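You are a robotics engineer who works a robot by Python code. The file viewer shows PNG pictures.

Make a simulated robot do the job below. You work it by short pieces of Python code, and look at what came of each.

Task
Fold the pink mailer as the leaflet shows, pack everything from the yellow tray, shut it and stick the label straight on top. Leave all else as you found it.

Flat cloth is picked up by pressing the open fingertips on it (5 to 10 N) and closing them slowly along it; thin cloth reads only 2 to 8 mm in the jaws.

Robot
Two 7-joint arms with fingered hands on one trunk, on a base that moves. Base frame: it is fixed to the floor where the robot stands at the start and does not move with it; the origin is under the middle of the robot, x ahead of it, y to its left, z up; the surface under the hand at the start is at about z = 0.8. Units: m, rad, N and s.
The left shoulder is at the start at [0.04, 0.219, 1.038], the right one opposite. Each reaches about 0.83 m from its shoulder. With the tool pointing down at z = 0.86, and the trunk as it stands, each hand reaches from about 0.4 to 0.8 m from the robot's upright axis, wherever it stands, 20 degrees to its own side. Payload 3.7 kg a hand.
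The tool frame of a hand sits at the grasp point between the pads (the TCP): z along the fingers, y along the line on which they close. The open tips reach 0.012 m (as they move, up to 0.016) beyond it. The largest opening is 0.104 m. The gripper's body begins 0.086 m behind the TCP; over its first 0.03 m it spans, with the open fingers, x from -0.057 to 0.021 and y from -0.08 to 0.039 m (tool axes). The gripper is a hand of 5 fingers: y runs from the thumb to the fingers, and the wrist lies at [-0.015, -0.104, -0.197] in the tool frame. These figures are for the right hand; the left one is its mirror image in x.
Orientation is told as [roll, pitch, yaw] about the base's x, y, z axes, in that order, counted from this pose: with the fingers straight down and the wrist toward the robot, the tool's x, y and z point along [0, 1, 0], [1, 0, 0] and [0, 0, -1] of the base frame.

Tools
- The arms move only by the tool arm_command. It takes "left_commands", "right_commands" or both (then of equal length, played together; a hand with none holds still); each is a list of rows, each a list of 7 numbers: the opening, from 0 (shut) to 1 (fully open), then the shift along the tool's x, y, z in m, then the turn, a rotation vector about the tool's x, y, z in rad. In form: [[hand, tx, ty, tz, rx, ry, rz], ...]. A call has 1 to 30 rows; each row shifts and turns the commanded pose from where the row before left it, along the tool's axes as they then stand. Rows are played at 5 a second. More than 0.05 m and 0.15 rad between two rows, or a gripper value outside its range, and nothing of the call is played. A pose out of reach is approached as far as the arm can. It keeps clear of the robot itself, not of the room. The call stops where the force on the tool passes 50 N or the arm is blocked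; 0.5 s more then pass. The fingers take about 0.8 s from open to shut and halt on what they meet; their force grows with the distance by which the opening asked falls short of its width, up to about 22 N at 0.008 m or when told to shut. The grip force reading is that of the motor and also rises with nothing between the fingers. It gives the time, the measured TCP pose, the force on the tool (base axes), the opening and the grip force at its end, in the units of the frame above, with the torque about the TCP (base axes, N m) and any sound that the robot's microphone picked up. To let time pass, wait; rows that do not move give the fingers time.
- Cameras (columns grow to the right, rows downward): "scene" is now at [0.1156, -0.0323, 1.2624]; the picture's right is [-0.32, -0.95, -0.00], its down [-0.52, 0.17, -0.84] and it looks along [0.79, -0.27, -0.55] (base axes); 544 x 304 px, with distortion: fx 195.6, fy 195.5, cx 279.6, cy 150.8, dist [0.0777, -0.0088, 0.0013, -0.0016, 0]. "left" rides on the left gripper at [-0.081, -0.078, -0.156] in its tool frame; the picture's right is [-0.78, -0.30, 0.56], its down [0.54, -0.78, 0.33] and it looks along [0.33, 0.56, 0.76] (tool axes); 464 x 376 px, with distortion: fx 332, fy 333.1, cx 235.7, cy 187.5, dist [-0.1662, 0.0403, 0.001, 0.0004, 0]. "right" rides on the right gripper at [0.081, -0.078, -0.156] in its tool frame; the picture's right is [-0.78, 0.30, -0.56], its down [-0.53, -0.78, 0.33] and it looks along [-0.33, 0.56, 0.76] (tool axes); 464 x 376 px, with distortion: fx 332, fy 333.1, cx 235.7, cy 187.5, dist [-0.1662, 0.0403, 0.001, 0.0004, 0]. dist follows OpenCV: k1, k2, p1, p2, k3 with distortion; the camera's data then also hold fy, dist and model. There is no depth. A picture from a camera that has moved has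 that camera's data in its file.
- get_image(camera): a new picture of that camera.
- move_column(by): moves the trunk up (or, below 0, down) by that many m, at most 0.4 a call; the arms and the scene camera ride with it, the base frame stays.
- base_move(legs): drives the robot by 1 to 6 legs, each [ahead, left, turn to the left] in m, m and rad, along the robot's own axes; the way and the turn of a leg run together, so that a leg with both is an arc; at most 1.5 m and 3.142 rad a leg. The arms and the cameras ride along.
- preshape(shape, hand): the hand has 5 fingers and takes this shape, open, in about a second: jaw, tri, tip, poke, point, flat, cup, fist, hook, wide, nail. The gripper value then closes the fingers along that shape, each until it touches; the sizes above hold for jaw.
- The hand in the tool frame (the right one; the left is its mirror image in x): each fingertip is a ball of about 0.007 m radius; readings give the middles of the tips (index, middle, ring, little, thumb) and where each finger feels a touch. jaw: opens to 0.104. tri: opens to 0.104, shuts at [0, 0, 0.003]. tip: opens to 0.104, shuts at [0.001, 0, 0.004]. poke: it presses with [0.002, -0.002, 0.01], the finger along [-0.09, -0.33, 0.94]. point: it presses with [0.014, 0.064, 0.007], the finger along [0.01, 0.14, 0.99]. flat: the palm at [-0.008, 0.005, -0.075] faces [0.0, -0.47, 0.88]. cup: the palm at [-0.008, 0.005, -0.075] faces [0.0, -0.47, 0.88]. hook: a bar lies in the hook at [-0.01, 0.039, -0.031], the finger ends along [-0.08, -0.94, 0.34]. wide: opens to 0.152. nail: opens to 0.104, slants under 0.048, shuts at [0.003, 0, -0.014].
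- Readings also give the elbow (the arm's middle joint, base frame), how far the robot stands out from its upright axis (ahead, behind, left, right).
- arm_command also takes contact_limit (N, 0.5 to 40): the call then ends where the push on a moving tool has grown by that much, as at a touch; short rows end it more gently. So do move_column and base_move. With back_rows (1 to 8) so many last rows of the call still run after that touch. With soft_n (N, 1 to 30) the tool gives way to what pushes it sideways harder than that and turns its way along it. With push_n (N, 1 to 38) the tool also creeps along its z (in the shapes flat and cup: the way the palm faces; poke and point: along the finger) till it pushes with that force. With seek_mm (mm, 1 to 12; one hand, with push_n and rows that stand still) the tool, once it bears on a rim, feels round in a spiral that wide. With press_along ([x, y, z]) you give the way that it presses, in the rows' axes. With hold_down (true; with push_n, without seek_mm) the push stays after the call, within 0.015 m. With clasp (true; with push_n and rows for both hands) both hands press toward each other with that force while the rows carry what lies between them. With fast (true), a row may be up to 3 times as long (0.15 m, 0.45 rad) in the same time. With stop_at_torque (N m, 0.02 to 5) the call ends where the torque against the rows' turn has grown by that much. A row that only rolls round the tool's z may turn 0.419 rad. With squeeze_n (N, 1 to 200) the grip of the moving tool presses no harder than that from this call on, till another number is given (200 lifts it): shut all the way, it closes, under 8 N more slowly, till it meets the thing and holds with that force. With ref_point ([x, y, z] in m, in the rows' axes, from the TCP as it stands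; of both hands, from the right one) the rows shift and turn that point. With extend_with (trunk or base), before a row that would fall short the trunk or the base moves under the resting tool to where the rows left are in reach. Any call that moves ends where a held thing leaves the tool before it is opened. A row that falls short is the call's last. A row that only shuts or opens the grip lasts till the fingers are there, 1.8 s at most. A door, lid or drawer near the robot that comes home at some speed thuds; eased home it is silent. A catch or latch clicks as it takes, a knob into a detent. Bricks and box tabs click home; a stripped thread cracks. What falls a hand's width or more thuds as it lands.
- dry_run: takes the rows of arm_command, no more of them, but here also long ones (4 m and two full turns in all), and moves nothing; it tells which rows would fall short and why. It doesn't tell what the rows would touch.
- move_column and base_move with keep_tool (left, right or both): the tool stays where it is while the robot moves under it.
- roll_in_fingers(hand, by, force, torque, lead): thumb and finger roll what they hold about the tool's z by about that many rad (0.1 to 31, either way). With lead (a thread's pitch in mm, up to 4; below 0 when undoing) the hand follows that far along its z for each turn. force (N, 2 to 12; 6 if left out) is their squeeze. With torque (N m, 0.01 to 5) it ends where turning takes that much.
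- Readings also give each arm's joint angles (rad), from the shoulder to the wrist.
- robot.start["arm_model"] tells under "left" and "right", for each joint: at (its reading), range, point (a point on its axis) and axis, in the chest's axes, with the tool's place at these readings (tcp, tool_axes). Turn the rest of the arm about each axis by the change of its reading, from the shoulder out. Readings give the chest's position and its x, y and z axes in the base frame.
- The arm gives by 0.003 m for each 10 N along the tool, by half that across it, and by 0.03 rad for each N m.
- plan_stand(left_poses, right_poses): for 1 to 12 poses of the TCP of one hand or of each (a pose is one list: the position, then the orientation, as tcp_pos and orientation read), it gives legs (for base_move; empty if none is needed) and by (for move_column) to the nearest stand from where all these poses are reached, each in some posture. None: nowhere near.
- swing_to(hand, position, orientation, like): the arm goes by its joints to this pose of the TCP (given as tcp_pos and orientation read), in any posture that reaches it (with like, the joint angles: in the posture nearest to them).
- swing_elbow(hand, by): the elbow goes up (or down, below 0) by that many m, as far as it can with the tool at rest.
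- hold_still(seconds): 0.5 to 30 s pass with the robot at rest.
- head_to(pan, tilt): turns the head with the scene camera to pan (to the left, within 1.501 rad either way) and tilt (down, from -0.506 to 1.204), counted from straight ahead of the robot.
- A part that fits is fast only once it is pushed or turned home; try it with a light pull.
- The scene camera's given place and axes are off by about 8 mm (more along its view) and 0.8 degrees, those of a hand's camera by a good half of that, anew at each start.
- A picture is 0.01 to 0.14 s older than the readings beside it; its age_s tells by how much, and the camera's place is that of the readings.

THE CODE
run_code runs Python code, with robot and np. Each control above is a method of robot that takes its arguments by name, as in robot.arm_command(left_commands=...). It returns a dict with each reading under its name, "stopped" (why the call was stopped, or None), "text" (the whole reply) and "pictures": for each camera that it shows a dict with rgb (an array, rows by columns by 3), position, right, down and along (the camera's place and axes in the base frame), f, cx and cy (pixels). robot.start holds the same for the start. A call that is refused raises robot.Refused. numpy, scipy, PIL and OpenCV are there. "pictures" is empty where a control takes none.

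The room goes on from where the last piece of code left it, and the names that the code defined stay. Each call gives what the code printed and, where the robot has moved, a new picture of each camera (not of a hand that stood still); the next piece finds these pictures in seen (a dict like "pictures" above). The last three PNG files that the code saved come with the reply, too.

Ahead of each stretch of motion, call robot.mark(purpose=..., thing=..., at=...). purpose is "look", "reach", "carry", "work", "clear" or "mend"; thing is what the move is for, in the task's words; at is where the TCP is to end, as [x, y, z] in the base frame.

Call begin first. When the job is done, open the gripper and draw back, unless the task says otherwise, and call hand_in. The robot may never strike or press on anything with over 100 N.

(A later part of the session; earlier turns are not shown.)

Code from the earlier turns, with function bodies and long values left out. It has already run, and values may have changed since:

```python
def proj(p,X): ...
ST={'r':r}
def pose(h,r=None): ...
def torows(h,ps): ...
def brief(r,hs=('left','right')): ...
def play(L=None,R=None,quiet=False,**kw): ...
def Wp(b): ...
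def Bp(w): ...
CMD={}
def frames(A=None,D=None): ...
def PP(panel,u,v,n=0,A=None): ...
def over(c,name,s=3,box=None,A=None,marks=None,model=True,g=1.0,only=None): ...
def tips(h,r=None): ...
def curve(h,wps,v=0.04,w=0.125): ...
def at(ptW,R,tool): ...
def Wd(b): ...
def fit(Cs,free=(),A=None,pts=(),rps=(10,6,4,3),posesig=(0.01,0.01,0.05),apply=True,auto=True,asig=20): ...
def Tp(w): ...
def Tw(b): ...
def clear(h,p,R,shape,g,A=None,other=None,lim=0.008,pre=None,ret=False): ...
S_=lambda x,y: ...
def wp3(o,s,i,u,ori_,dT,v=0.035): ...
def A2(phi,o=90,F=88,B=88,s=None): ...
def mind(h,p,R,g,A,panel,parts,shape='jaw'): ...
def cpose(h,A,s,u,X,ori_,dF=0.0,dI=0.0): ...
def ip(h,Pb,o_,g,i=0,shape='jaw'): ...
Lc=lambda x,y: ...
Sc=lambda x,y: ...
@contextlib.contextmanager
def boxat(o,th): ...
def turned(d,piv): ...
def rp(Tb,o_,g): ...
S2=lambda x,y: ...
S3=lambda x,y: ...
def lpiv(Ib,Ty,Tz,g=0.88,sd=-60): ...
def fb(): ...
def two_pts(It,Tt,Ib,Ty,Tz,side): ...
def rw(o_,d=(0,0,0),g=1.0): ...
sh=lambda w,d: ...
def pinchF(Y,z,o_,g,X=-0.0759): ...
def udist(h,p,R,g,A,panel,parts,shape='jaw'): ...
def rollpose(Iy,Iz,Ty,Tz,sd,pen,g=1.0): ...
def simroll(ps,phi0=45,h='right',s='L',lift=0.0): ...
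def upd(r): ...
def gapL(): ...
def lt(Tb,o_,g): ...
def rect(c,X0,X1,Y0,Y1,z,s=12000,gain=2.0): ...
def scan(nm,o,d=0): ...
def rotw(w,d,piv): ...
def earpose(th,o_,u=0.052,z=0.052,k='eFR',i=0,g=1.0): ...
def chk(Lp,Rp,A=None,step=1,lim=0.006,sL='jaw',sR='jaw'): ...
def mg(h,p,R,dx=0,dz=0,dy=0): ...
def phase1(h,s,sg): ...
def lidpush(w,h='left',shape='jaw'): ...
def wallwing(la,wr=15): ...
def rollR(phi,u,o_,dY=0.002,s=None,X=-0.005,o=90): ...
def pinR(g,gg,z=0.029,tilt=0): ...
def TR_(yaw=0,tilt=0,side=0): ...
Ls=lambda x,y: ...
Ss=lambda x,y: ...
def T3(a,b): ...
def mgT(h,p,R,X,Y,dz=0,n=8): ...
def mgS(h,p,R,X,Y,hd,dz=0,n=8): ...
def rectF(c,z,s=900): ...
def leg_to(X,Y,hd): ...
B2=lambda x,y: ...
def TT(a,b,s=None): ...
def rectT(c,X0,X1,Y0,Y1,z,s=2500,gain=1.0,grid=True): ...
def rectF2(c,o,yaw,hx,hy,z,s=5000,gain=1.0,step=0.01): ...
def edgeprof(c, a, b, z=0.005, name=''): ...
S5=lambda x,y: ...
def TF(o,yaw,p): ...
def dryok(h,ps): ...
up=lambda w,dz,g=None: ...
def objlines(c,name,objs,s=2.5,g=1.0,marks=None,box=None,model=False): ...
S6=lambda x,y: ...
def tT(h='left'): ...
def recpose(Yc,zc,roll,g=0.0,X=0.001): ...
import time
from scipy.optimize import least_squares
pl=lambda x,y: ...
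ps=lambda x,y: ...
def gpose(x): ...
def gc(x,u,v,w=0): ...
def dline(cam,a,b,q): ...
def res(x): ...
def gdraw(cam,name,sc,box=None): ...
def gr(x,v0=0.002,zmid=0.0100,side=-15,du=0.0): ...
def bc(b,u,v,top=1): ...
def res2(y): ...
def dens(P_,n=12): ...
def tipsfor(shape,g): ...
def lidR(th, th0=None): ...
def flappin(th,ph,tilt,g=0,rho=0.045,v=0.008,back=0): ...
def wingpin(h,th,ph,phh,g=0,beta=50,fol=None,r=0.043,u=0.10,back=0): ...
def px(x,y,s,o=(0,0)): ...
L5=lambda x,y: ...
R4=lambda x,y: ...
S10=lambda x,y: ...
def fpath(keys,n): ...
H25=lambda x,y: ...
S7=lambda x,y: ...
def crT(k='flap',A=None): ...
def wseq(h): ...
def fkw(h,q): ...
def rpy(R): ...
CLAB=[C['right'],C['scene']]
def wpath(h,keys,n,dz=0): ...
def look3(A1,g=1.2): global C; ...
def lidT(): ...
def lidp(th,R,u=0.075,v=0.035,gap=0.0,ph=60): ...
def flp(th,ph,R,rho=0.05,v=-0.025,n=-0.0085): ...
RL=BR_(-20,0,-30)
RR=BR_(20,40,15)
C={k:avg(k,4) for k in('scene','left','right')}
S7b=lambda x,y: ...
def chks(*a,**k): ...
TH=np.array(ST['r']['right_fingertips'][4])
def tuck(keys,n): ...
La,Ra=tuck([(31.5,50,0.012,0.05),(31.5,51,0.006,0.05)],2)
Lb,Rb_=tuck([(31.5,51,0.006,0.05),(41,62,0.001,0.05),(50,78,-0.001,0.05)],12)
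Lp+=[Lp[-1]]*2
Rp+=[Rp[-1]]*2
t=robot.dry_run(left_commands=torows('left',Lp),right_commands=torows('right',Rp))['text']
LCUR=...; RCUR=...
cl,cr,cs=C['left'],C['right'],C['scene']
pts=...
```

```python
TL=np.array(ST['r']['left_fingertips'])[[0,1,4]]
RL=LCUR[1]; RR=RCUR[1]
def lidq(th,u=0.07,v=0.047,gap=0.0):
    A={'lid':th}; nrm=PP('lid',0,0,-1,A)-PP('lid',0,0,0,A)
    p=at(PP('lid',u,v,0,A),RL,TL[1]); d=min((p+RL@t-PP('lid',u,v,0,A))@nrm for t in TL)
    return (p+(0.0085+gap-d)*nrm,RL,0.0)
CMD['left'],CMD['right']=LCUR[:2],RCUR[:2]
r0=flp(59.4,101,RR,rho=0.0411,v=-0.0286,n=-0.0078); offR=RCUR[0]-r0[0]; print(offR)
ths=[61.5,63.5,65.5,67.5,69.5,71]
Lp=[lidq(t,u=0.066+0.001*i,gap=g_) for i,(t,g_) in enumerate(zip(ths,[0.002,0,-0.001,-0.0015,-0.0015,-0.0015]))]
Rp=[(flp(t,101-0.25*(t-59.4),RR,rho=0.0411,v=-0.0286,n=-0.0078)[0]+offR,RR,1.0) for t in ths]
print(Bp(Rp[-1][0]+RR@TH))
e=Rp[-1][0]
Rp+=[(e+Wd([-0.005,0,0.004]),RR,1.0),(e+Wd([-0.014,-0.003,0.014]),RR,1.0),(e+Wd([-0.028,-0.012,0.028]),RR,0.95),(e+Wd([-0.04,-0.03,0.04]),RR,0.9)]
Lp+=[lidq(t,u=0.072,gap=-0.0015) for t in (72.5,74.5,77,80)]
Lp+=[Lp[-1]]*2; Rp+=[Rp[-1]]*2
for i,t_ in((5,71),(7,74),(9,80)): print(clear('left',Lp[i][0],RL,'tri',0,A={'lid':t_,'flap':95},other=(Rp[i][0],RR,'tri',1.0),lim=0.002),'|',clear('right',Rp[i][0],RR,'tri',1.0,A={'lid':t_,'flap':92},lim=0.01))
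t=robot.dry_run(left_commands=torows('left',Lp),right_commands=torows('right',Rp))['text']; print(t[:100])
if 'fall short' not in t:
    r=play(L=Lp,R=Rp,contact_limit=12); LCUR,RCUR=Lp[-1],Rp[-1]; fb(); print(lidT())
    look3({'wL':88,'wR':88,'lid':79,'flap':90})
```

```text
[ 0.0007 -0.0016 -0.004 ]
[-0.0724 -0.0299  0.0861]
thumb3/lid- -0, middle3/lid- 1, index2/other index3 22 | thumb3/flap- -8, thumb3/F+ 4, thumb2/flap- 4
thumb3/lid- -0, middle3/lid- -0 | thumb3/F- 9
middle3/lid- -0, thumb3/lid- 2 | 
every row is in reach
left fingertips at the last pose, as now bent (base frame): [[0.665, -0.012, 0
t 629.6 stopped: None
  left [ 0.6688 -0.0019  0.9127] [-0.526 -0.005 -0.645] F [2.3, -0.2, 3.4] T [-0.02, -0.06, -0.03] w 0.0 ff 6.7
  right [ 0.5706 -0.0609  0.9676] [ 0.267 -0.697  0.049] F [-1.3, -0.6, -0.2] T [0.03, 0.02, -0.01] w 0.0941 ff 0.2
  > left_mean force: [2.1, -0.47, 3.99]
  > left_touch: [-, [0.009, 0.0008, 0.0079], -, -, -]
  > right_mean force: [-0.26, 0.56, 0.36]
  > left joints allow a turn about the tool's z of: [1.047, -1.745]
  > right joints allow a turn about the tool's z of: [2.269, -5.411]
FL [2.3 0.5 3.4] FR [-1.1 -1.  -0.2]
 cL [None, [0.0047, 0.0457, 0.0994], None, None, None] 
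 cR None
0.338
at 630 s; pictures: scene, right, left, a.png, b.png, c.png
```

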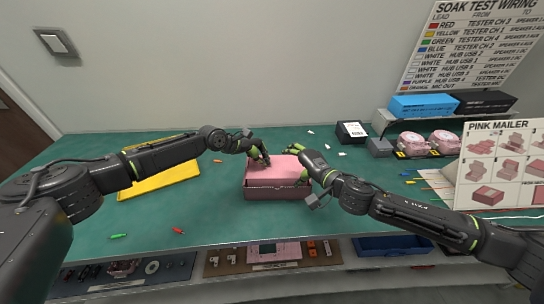

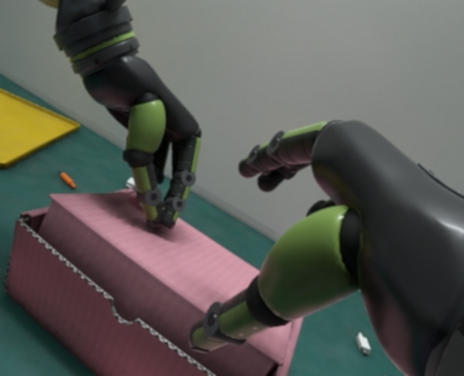

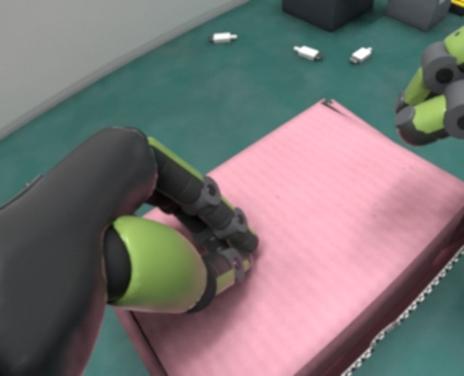

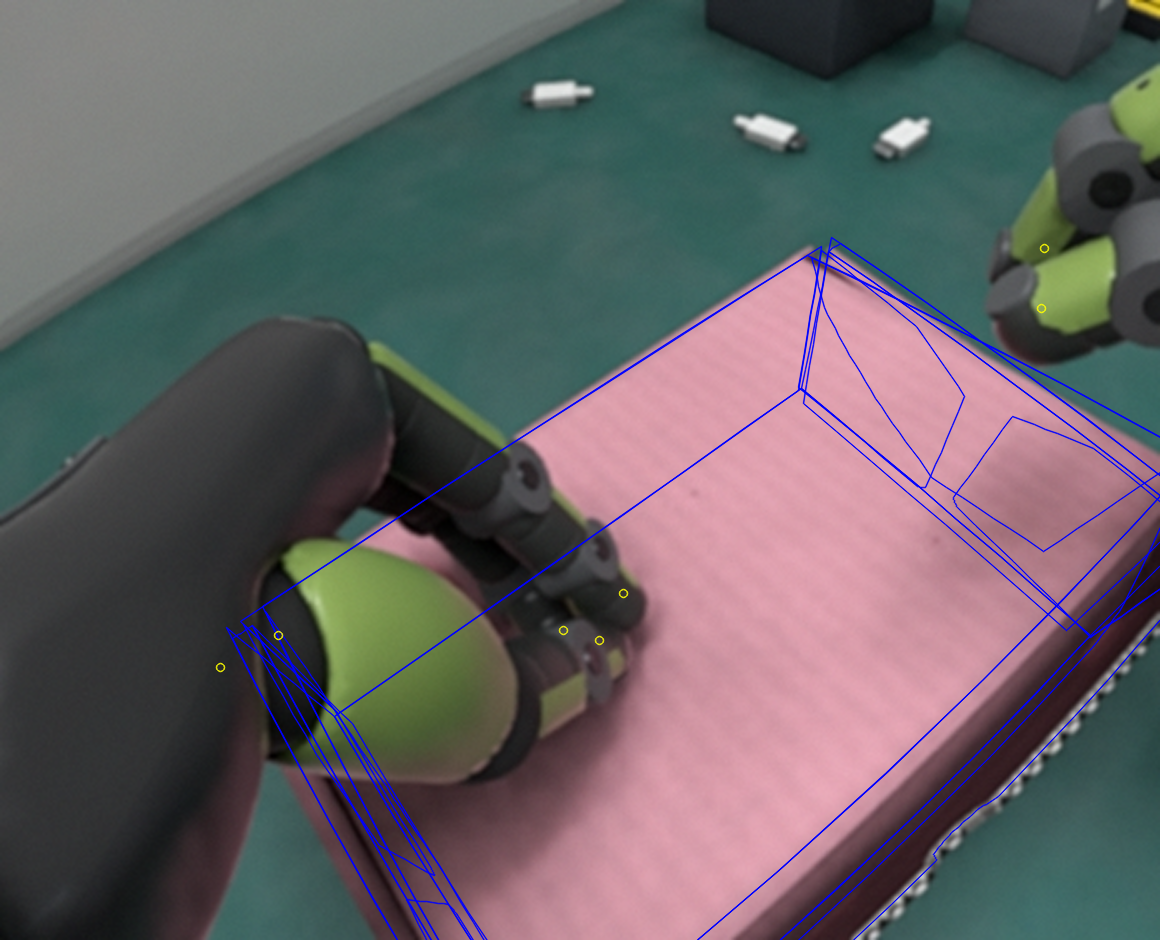

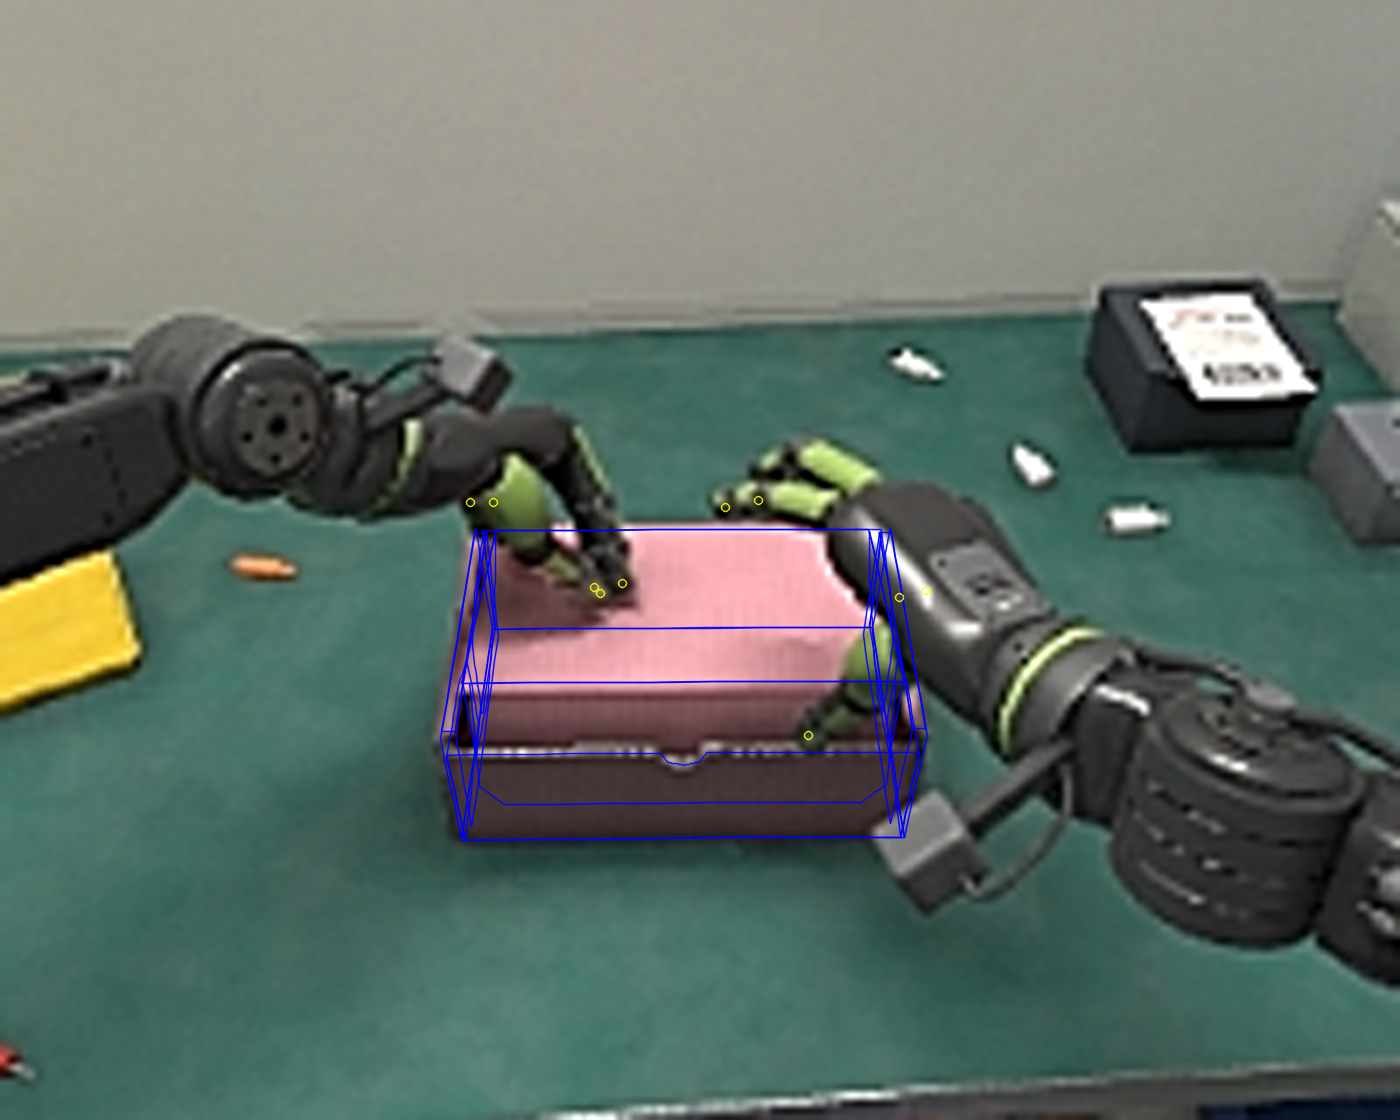

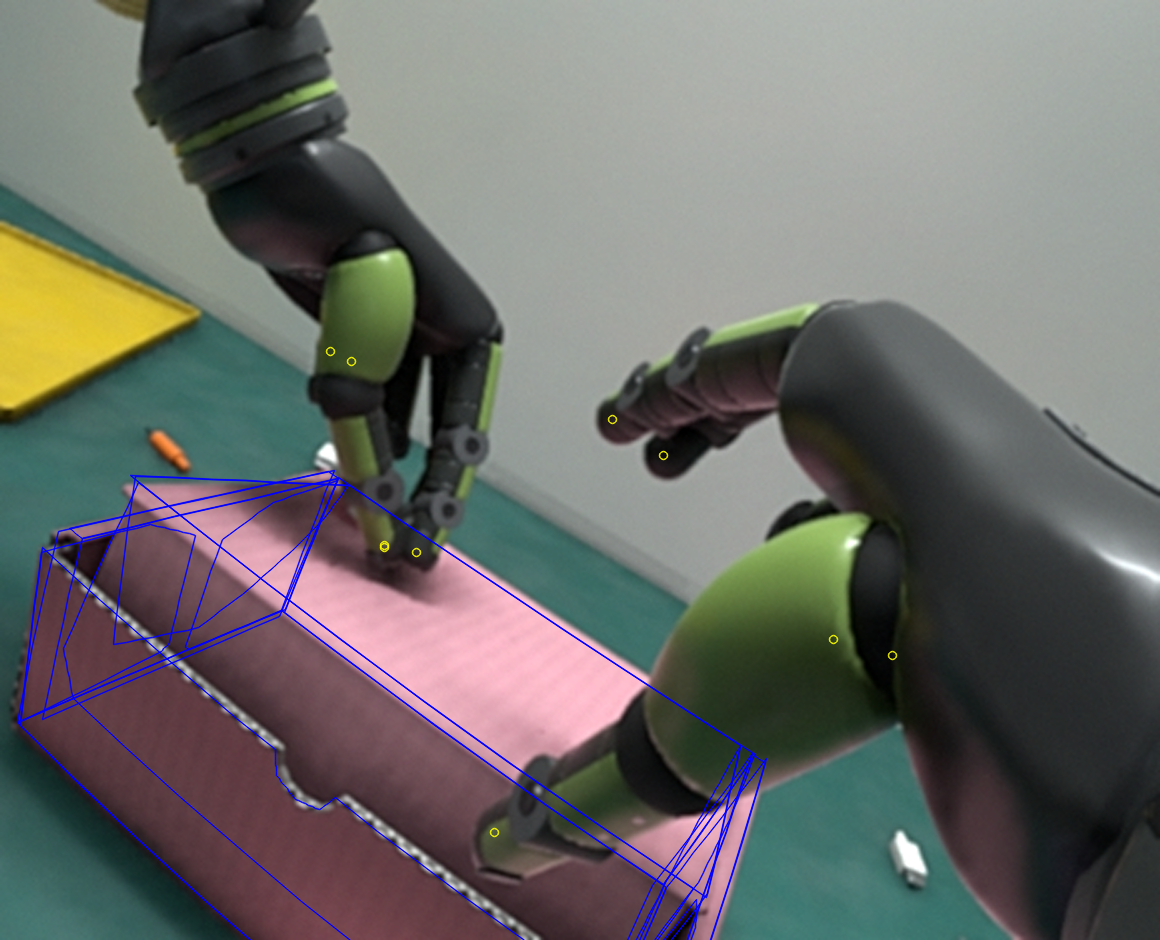

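```python
CMD['left']=LCUR[:2]
Lp=[lidq(t,u=0.072,gap=-0.0015) for t in (82.5,85,87,89,90.5,92,93.5,95)]
r=play(L=Lp,contact_limit=10); fb()
r=upd(robot.hold_still(seconds=0.5)); brief(r,['left']); fb(); print(lidT())
LCUR=pose('left')+(0.0,)
look3({'wL':88,'wR':88,'lid':90,'flap':84})
```

```text
off left [ 0.0018 -0.0026  0.0065] 0.009
t 631.4 stopped: None
  left [ 0.6668 -0.0036  0.8996] [-0.526 -0.008 -0.643] F [2.7, -0.5, 10.8] T [0.04, -0.1, -0.03] w 0.0 ff 7.2
  > left_touch: [-, [0.01, -0.0003, 0.0078], -, -, -]
  > left joints allow a turn about the tool's z of: [0.873, -1.745]
FL [ 2.7  0.3 10.8] FR [-0.2  0.4 -0.2]
 cL [None, [0.0026, 0.0447, 0.0859], None, None, None] 
 cR None
t 631.9 stopped: None
  left [ 0.6668 -0.0036  0.8995] [-0.526 -0.008 -0.643] F [1.4, -1.8, 10.9] T [0.02, -0.08, -0.03] w 0.0 ff 6.9
  > left_mean force: [0.98, -1.37, 11.5]
  > left_touch: [-, [0.0109, 0.0001, 0.0079], -, -, -]
  > right_mean force: [-0.35, 0.03, 0.06]
FL [ 1.9 -1.3 10.9] FR [ 0.5 -0.8  0. ]
 cL [None, [0.0033, 0.0453, 0.0853], None, None, None] 
 cR None
0.775
at 632 s; pictures: scene, left, a.png, b.png, c.png
```

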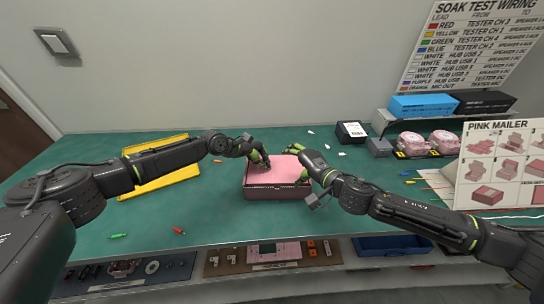

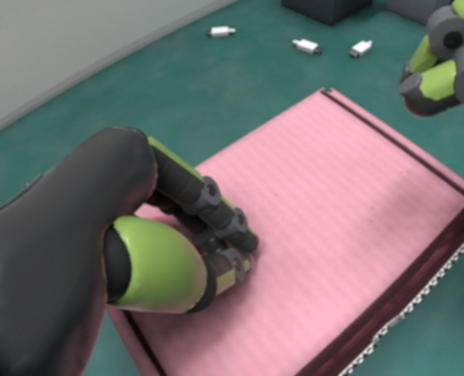

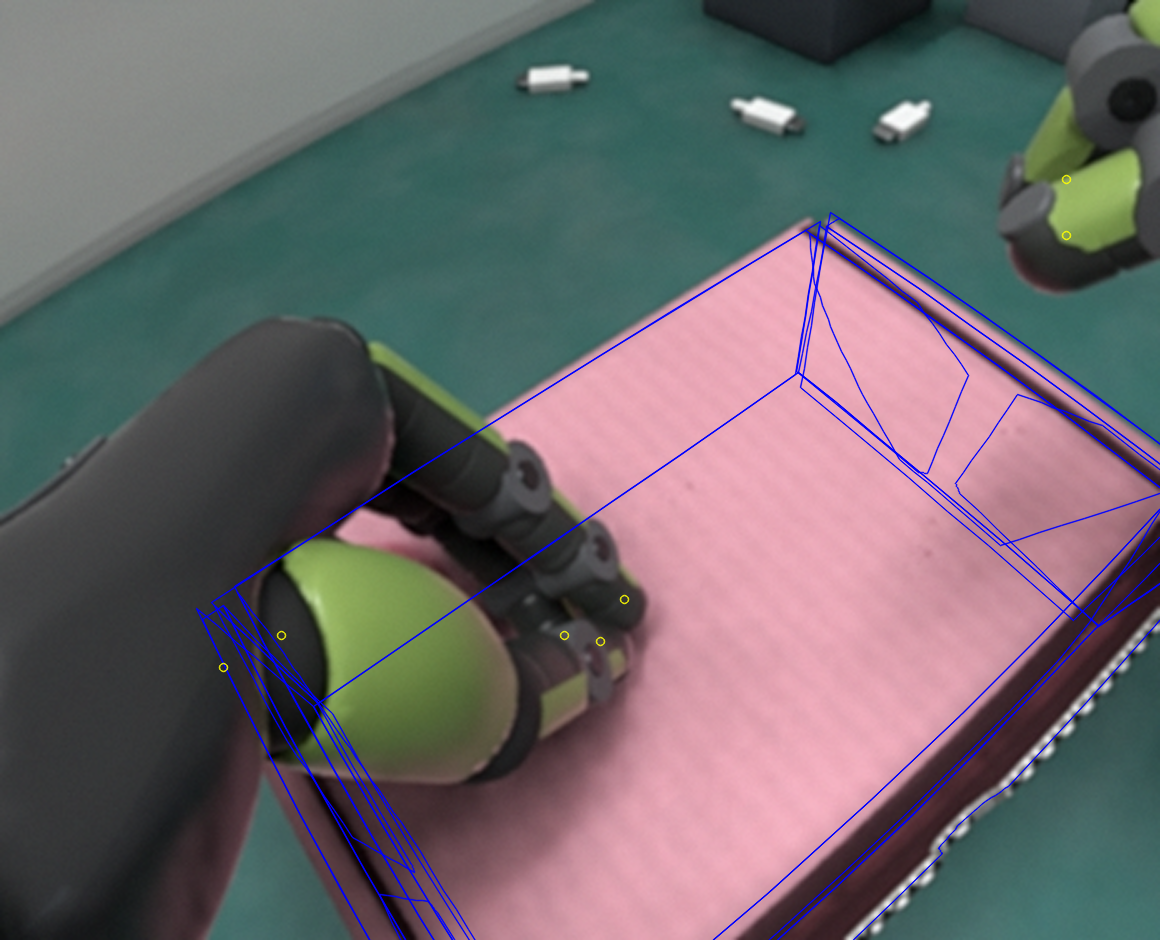

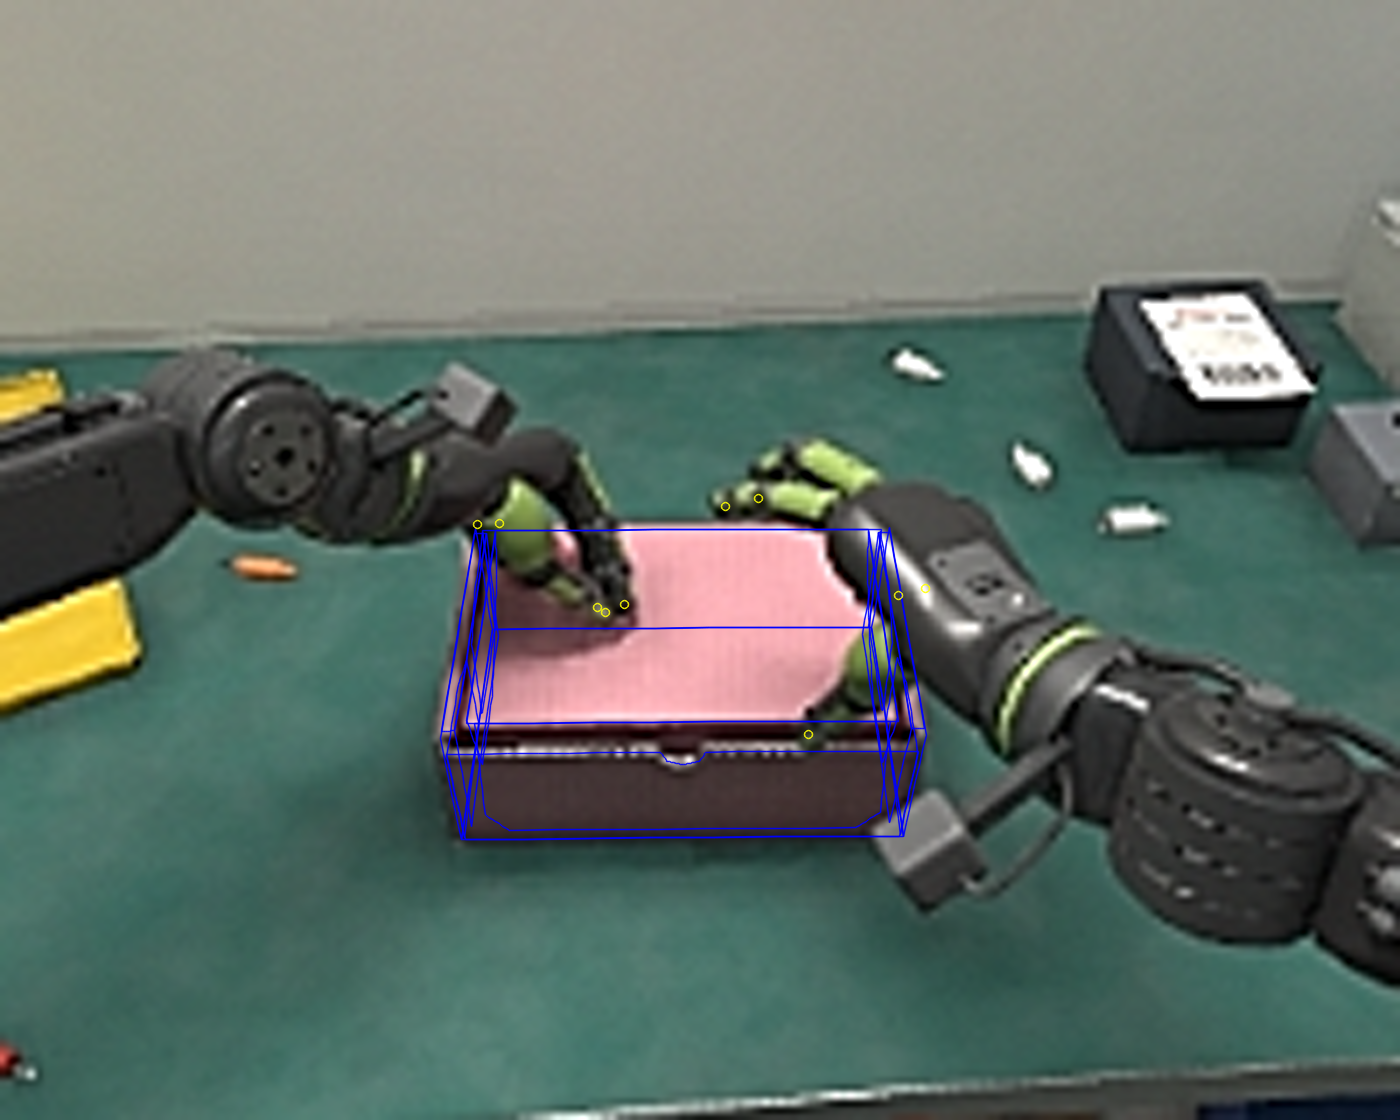

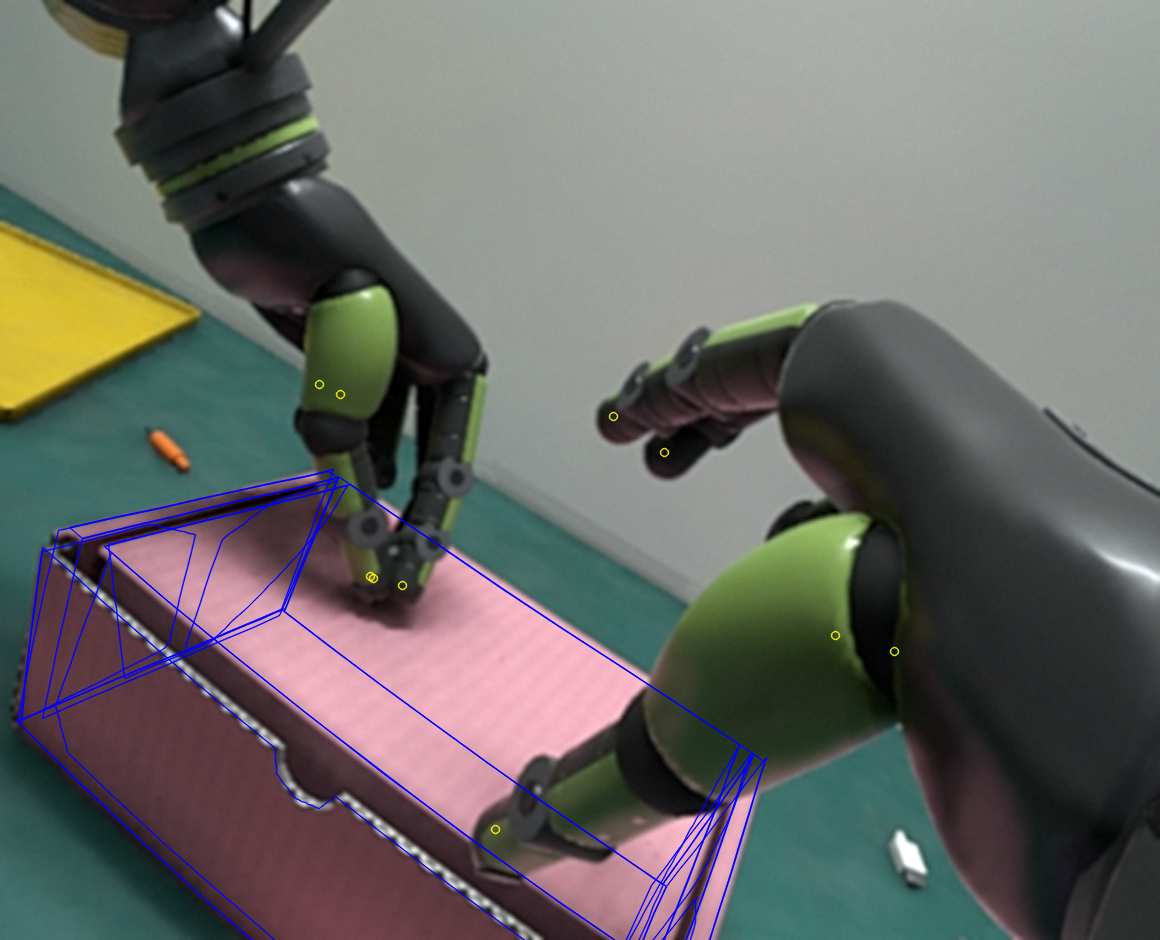

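```python
print(len(CLAB))
def triang(obs):
    f=lambda X:np.concatenate([(proj(CLAB[i],X)[0]-q)*(2 if CLAB[i]['f']<250 else 1) for i,q in obs])
    s_=least_squares(f,Tw([0.48,-0.38,0.06]),loss='soft_l1'); return s_.x,np.abs(s_.fun).max()
OB={'bl':[(0,H25(736,234)),(2,H25(936,197)),(3,H25(531,193)),(4,S7b(1143,293)),(5,H25(536,172)),(6,H25(556,256)),(7,H25(583,305)),(8,H25(827,29))],
'br':[(0,H25(853,204)),(2,H25(1069,166)),(3,H25(611,128)),(4,S7b(1246,290)),(5,H25(611,111)),(6,H25(624,196)),(7,H25(643,247))],
'fr':[(3,H25(764,183)),(4,S7b(1316,391)),(5,H25(760,158)),(6,H25(753,198)),(7,H25(755,221)),(8,H25(1047,56))],
'fl':[(2,H25(1043,354)),(3,H25(685,257)),(4,S7b(1196,396)),(5,H25(686,227)),(6,H25(684,268)),(7,H25(692,288)),(8,H25(983,102))],
'blk top bl':[(0,H25(696,221)),(2,H25(879,180)),(3,H25(481,205)),(5,H25(485,183)),(6,H25(514,273)),(7,H25(545,328)),(8,H25(774,32))],
'blk top fl':[(2,H25(968,314)),(3,H25(621,262)),(5,H25(620,232)),(6,H25(620,286)),(8,H25(917,95))],
'blk top br':[(0,H25(866,180)),(2,H25(1078,138)),(3,H25(607,110)),(5,H25(605,93))],
'blk bot fl':[(3,H25(627,347)),(5,H25(631,319)),(6,H25(661,372)),(8,H25(892,190)),(4,S7b(1137,449))],
'blk bot fr':[(3,H25(739,240)),(5,H25(734,222)),(6,H25(756,268)),(7,H25(782,300)),(4,S7b(1292,444))],
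'mic top fl':[(3,H25(881,228)),(5,H25(877,205)),(6,H25(876,207)),(7,H25(877,216))],
'mic top bl':[(3,H25(773,189)),(5,H25(767,164)),(6,H25(768,207)),(7,H25(778,226))],
'mic stem':[(0,H25(1029,345)),(3,H25(837,165)),(5,H25(828,142)),(6,H25(822,177)),(7,H25(826,193))],
'mic head':[(0,H25(1148,178)),(6,H25(817,5)),(7,H25(796,28))]}
LP={}
for k,o in OB.items():
    X,e=triang(o); LP[k]=X; print(k,Tp(X).round(4),round(e,1))
print(np.linalg.norm(LP['bl']-LP['br']),np.linalg.norm(LP['fl']-LP['fr']),np.linalg.norm(LP['bl']-LP['fl']),np.linalg.norm(LP['br']-LP['fr']))
d=Tp(LP['bl'])+Tp(LP['br'])-Tp(LP['fl'])-Tp(LP['fr']); print(np.degrees(np.arctan2(d[1],d[0])))
over(CLAB[3],'a.png',9,(180,30,320,150),model=False,g=1.5); over(CLAB[6],'b.png',9,(190,50,330,160),model=False,g=1.8); over(CLAB[2],'c.png',9,(335,40,464,165),model=False,g=1.3)
```

```text
9
bl [ 0.5159 -0.3341  0.0745] 1.6
br [ 0.5143 -0.4093  0.0771] 1.8
fr [ 0.4003 -0.4082  0.0747] 1.4
fl [ 0.4033 -0.3359  0.0711] 2.5
blk top bl [ 0.5423 -0.3141  0.0714] 2.0
blk top fl [ 0.4354 -0.3156  0.0693] 2.9
blk top br [ 0.5343 -0.4276  0.0764] 0.6
blk bot fl [ 0.4389 -0.317  -0.001 ] 1.4
blk bot fr [ 0.431 -0.426  0.007] 1.6
mic top fl [ 0.337  -0.4405  0.0482] 2.8
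mic top bl [ 0.4061 -0.4279  0.0575] 2.8
mic stem [ 0.3833 -0.4629  0.0612] 1.1
mic head [ 0.3848 -0.5068  0.1606] 2.4
0.0752464151220262 0.07246725748081548 0.11273632106433501 0.11404551364864873
0.1633059086443653
at 632 s; pictures: a.png, b.png, c.png
```

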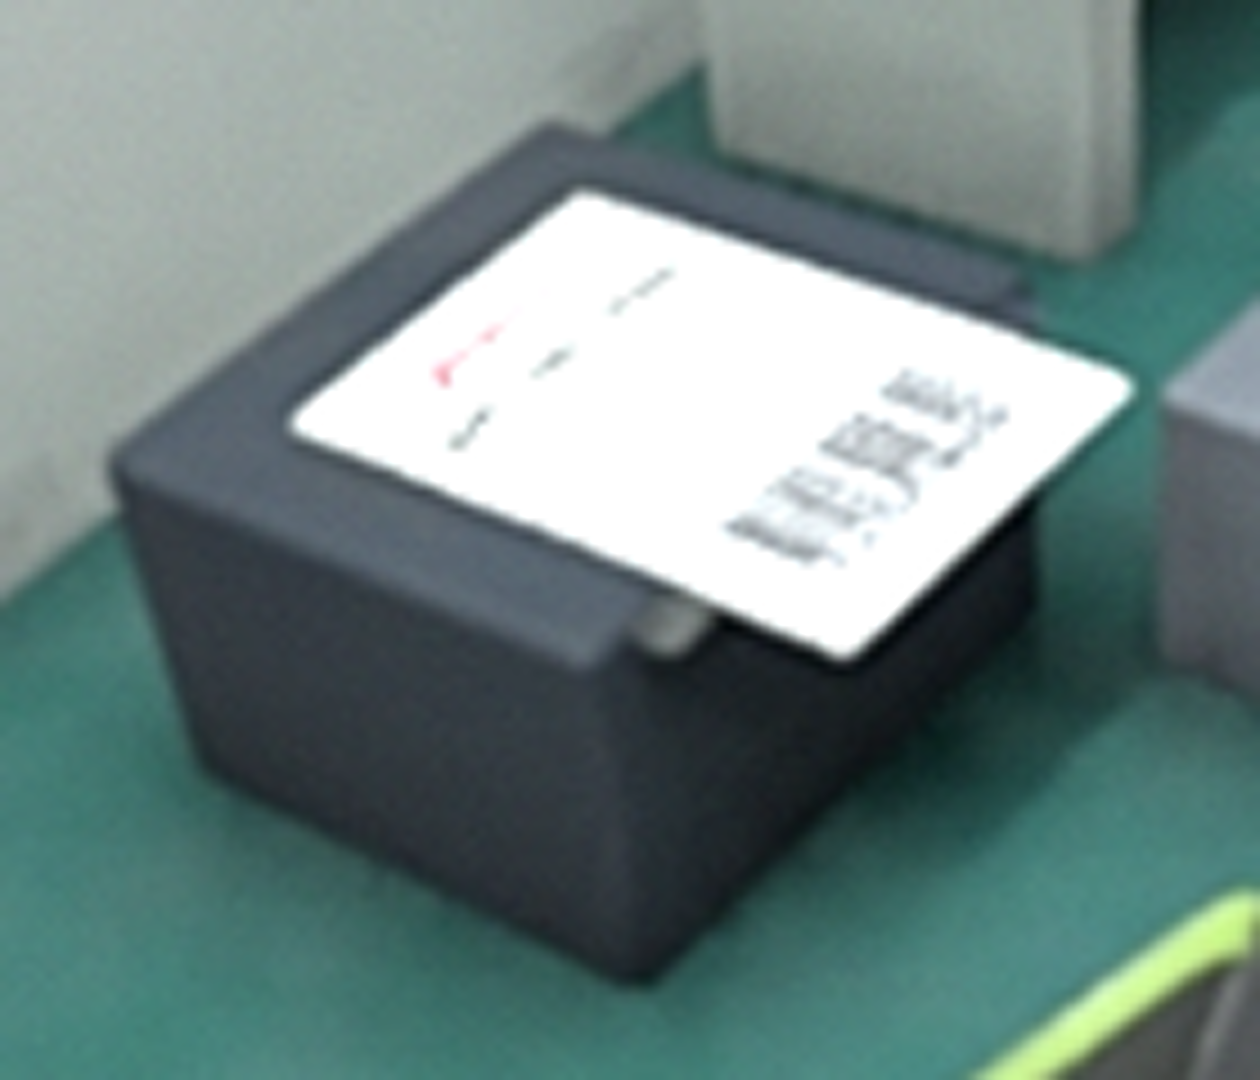

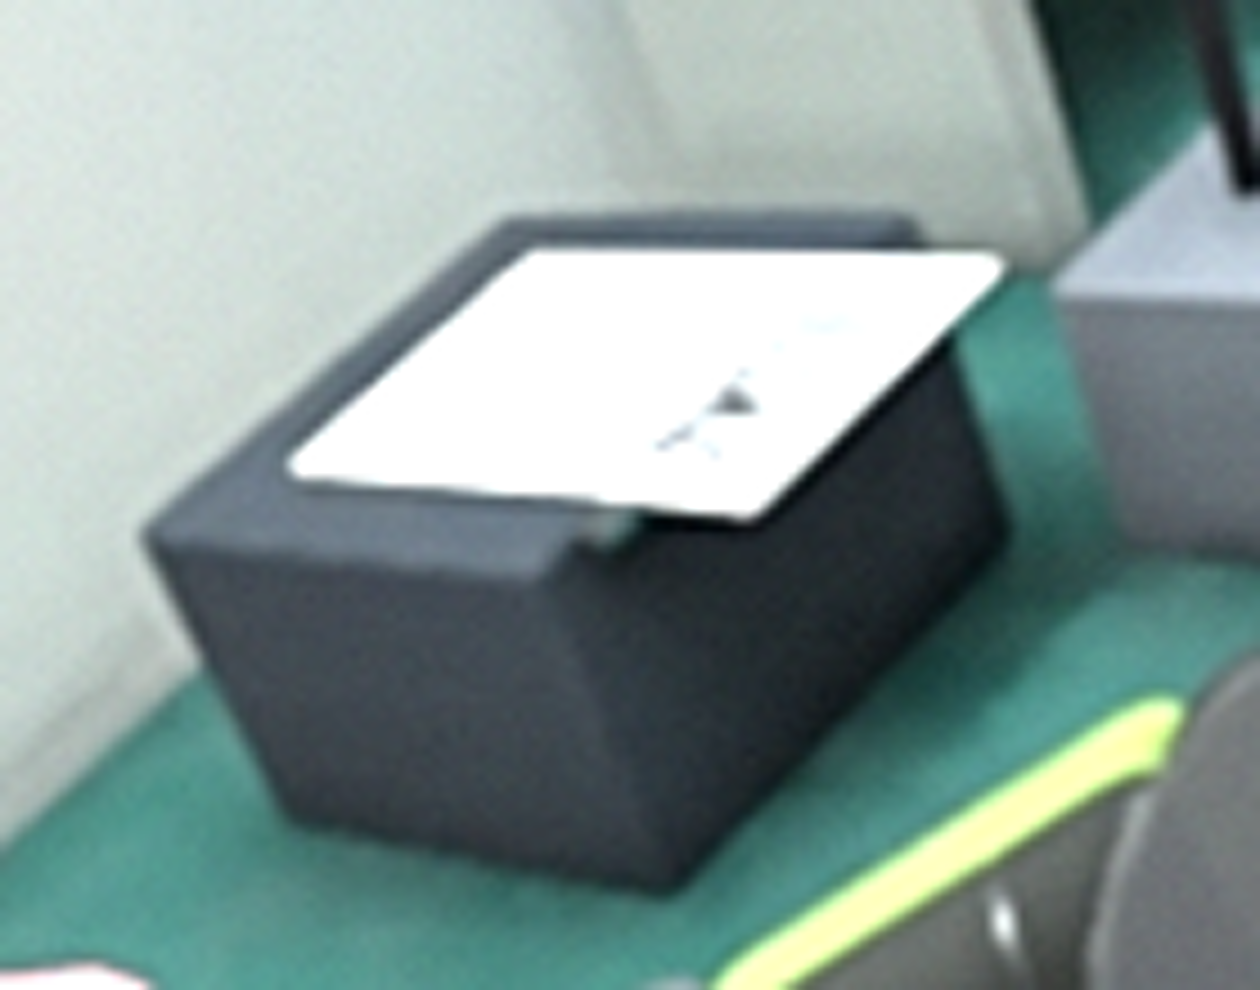

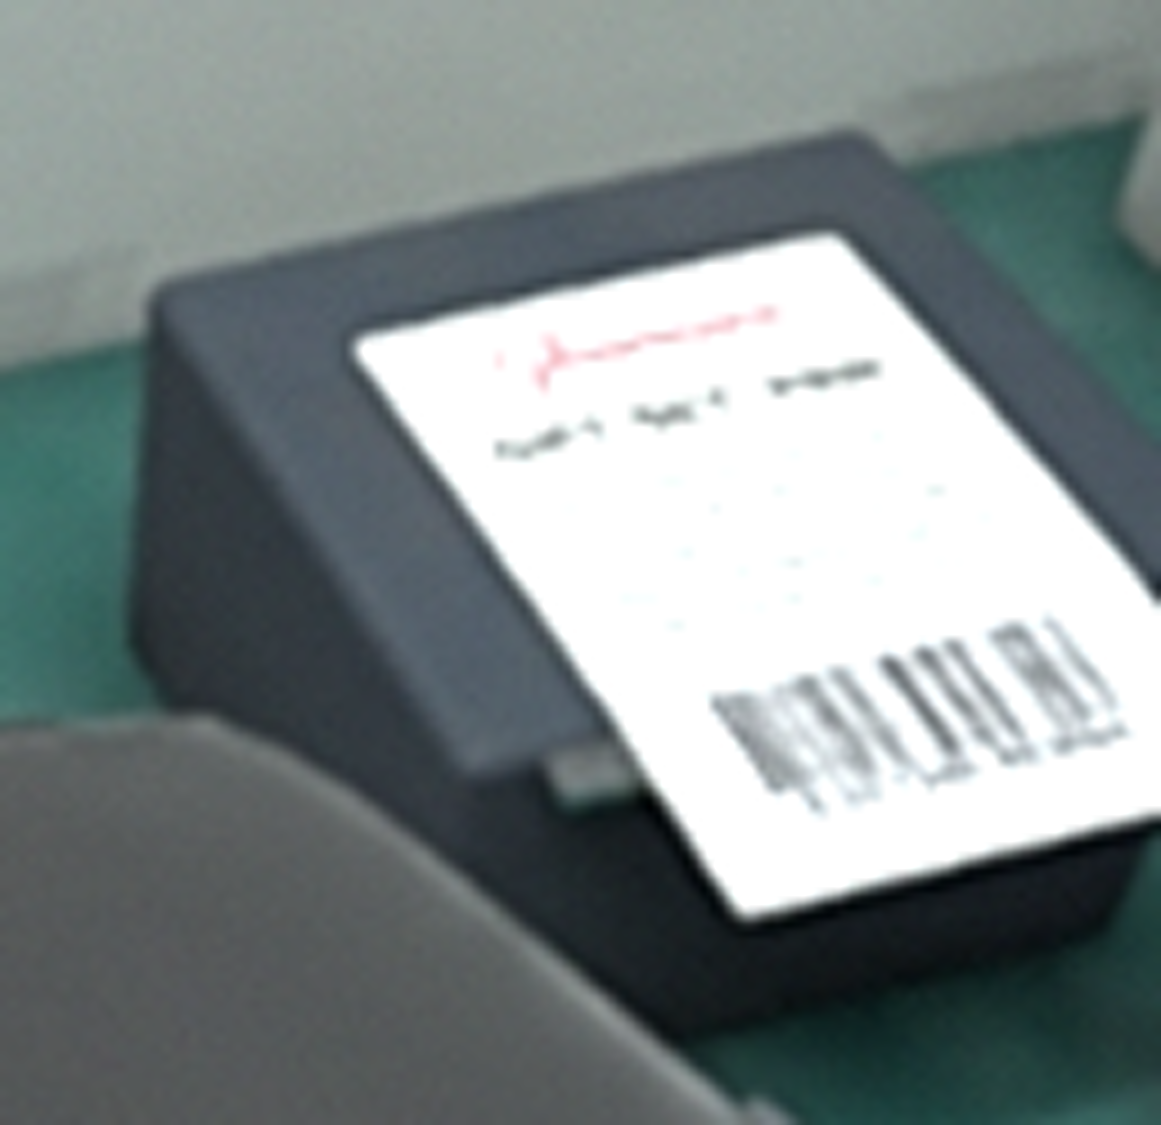

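```python
c0=C['right']
w=lidq(95,u=0.072,gap=-0.0015); CMD['left']=w[:2]
LW=(Wp([0.02,0.075,0.15]),RL,0.0)
robot.mark(purpose='clear',thing='lid of the pink mailer',at=LW[0].tolist())
Lp=curve('left',[(w[0]+[0,0,0.012],RL,0),(w[0]+Wd([0.003,0.005,0.03]),RL,0),LW],v=0.012)
r=play(L=Lp); LCUR=LW; fb()
time.sleep(1.0)
look3({'wL':88,'wR':88,'lid':90,'flap':84})
```

```text
t 633.7 stopped: None
  left [0.6955 0.0237 0.9521] [-0.525  0.    -0.643] F [-0.3, 0.6, 0.6] T [0.01, -0.01, -0.01] w 0.0 ff 7.1
  > left joints allow a turn about the tool's z of: [0.873, -1.745]
FL [-0.5  0.5  0.6] FR [ 0.1  0.3 -1. ]
 cL None 
 cR None
at 634 s; pictures: scene, left, a.png, b.png, c.png
```

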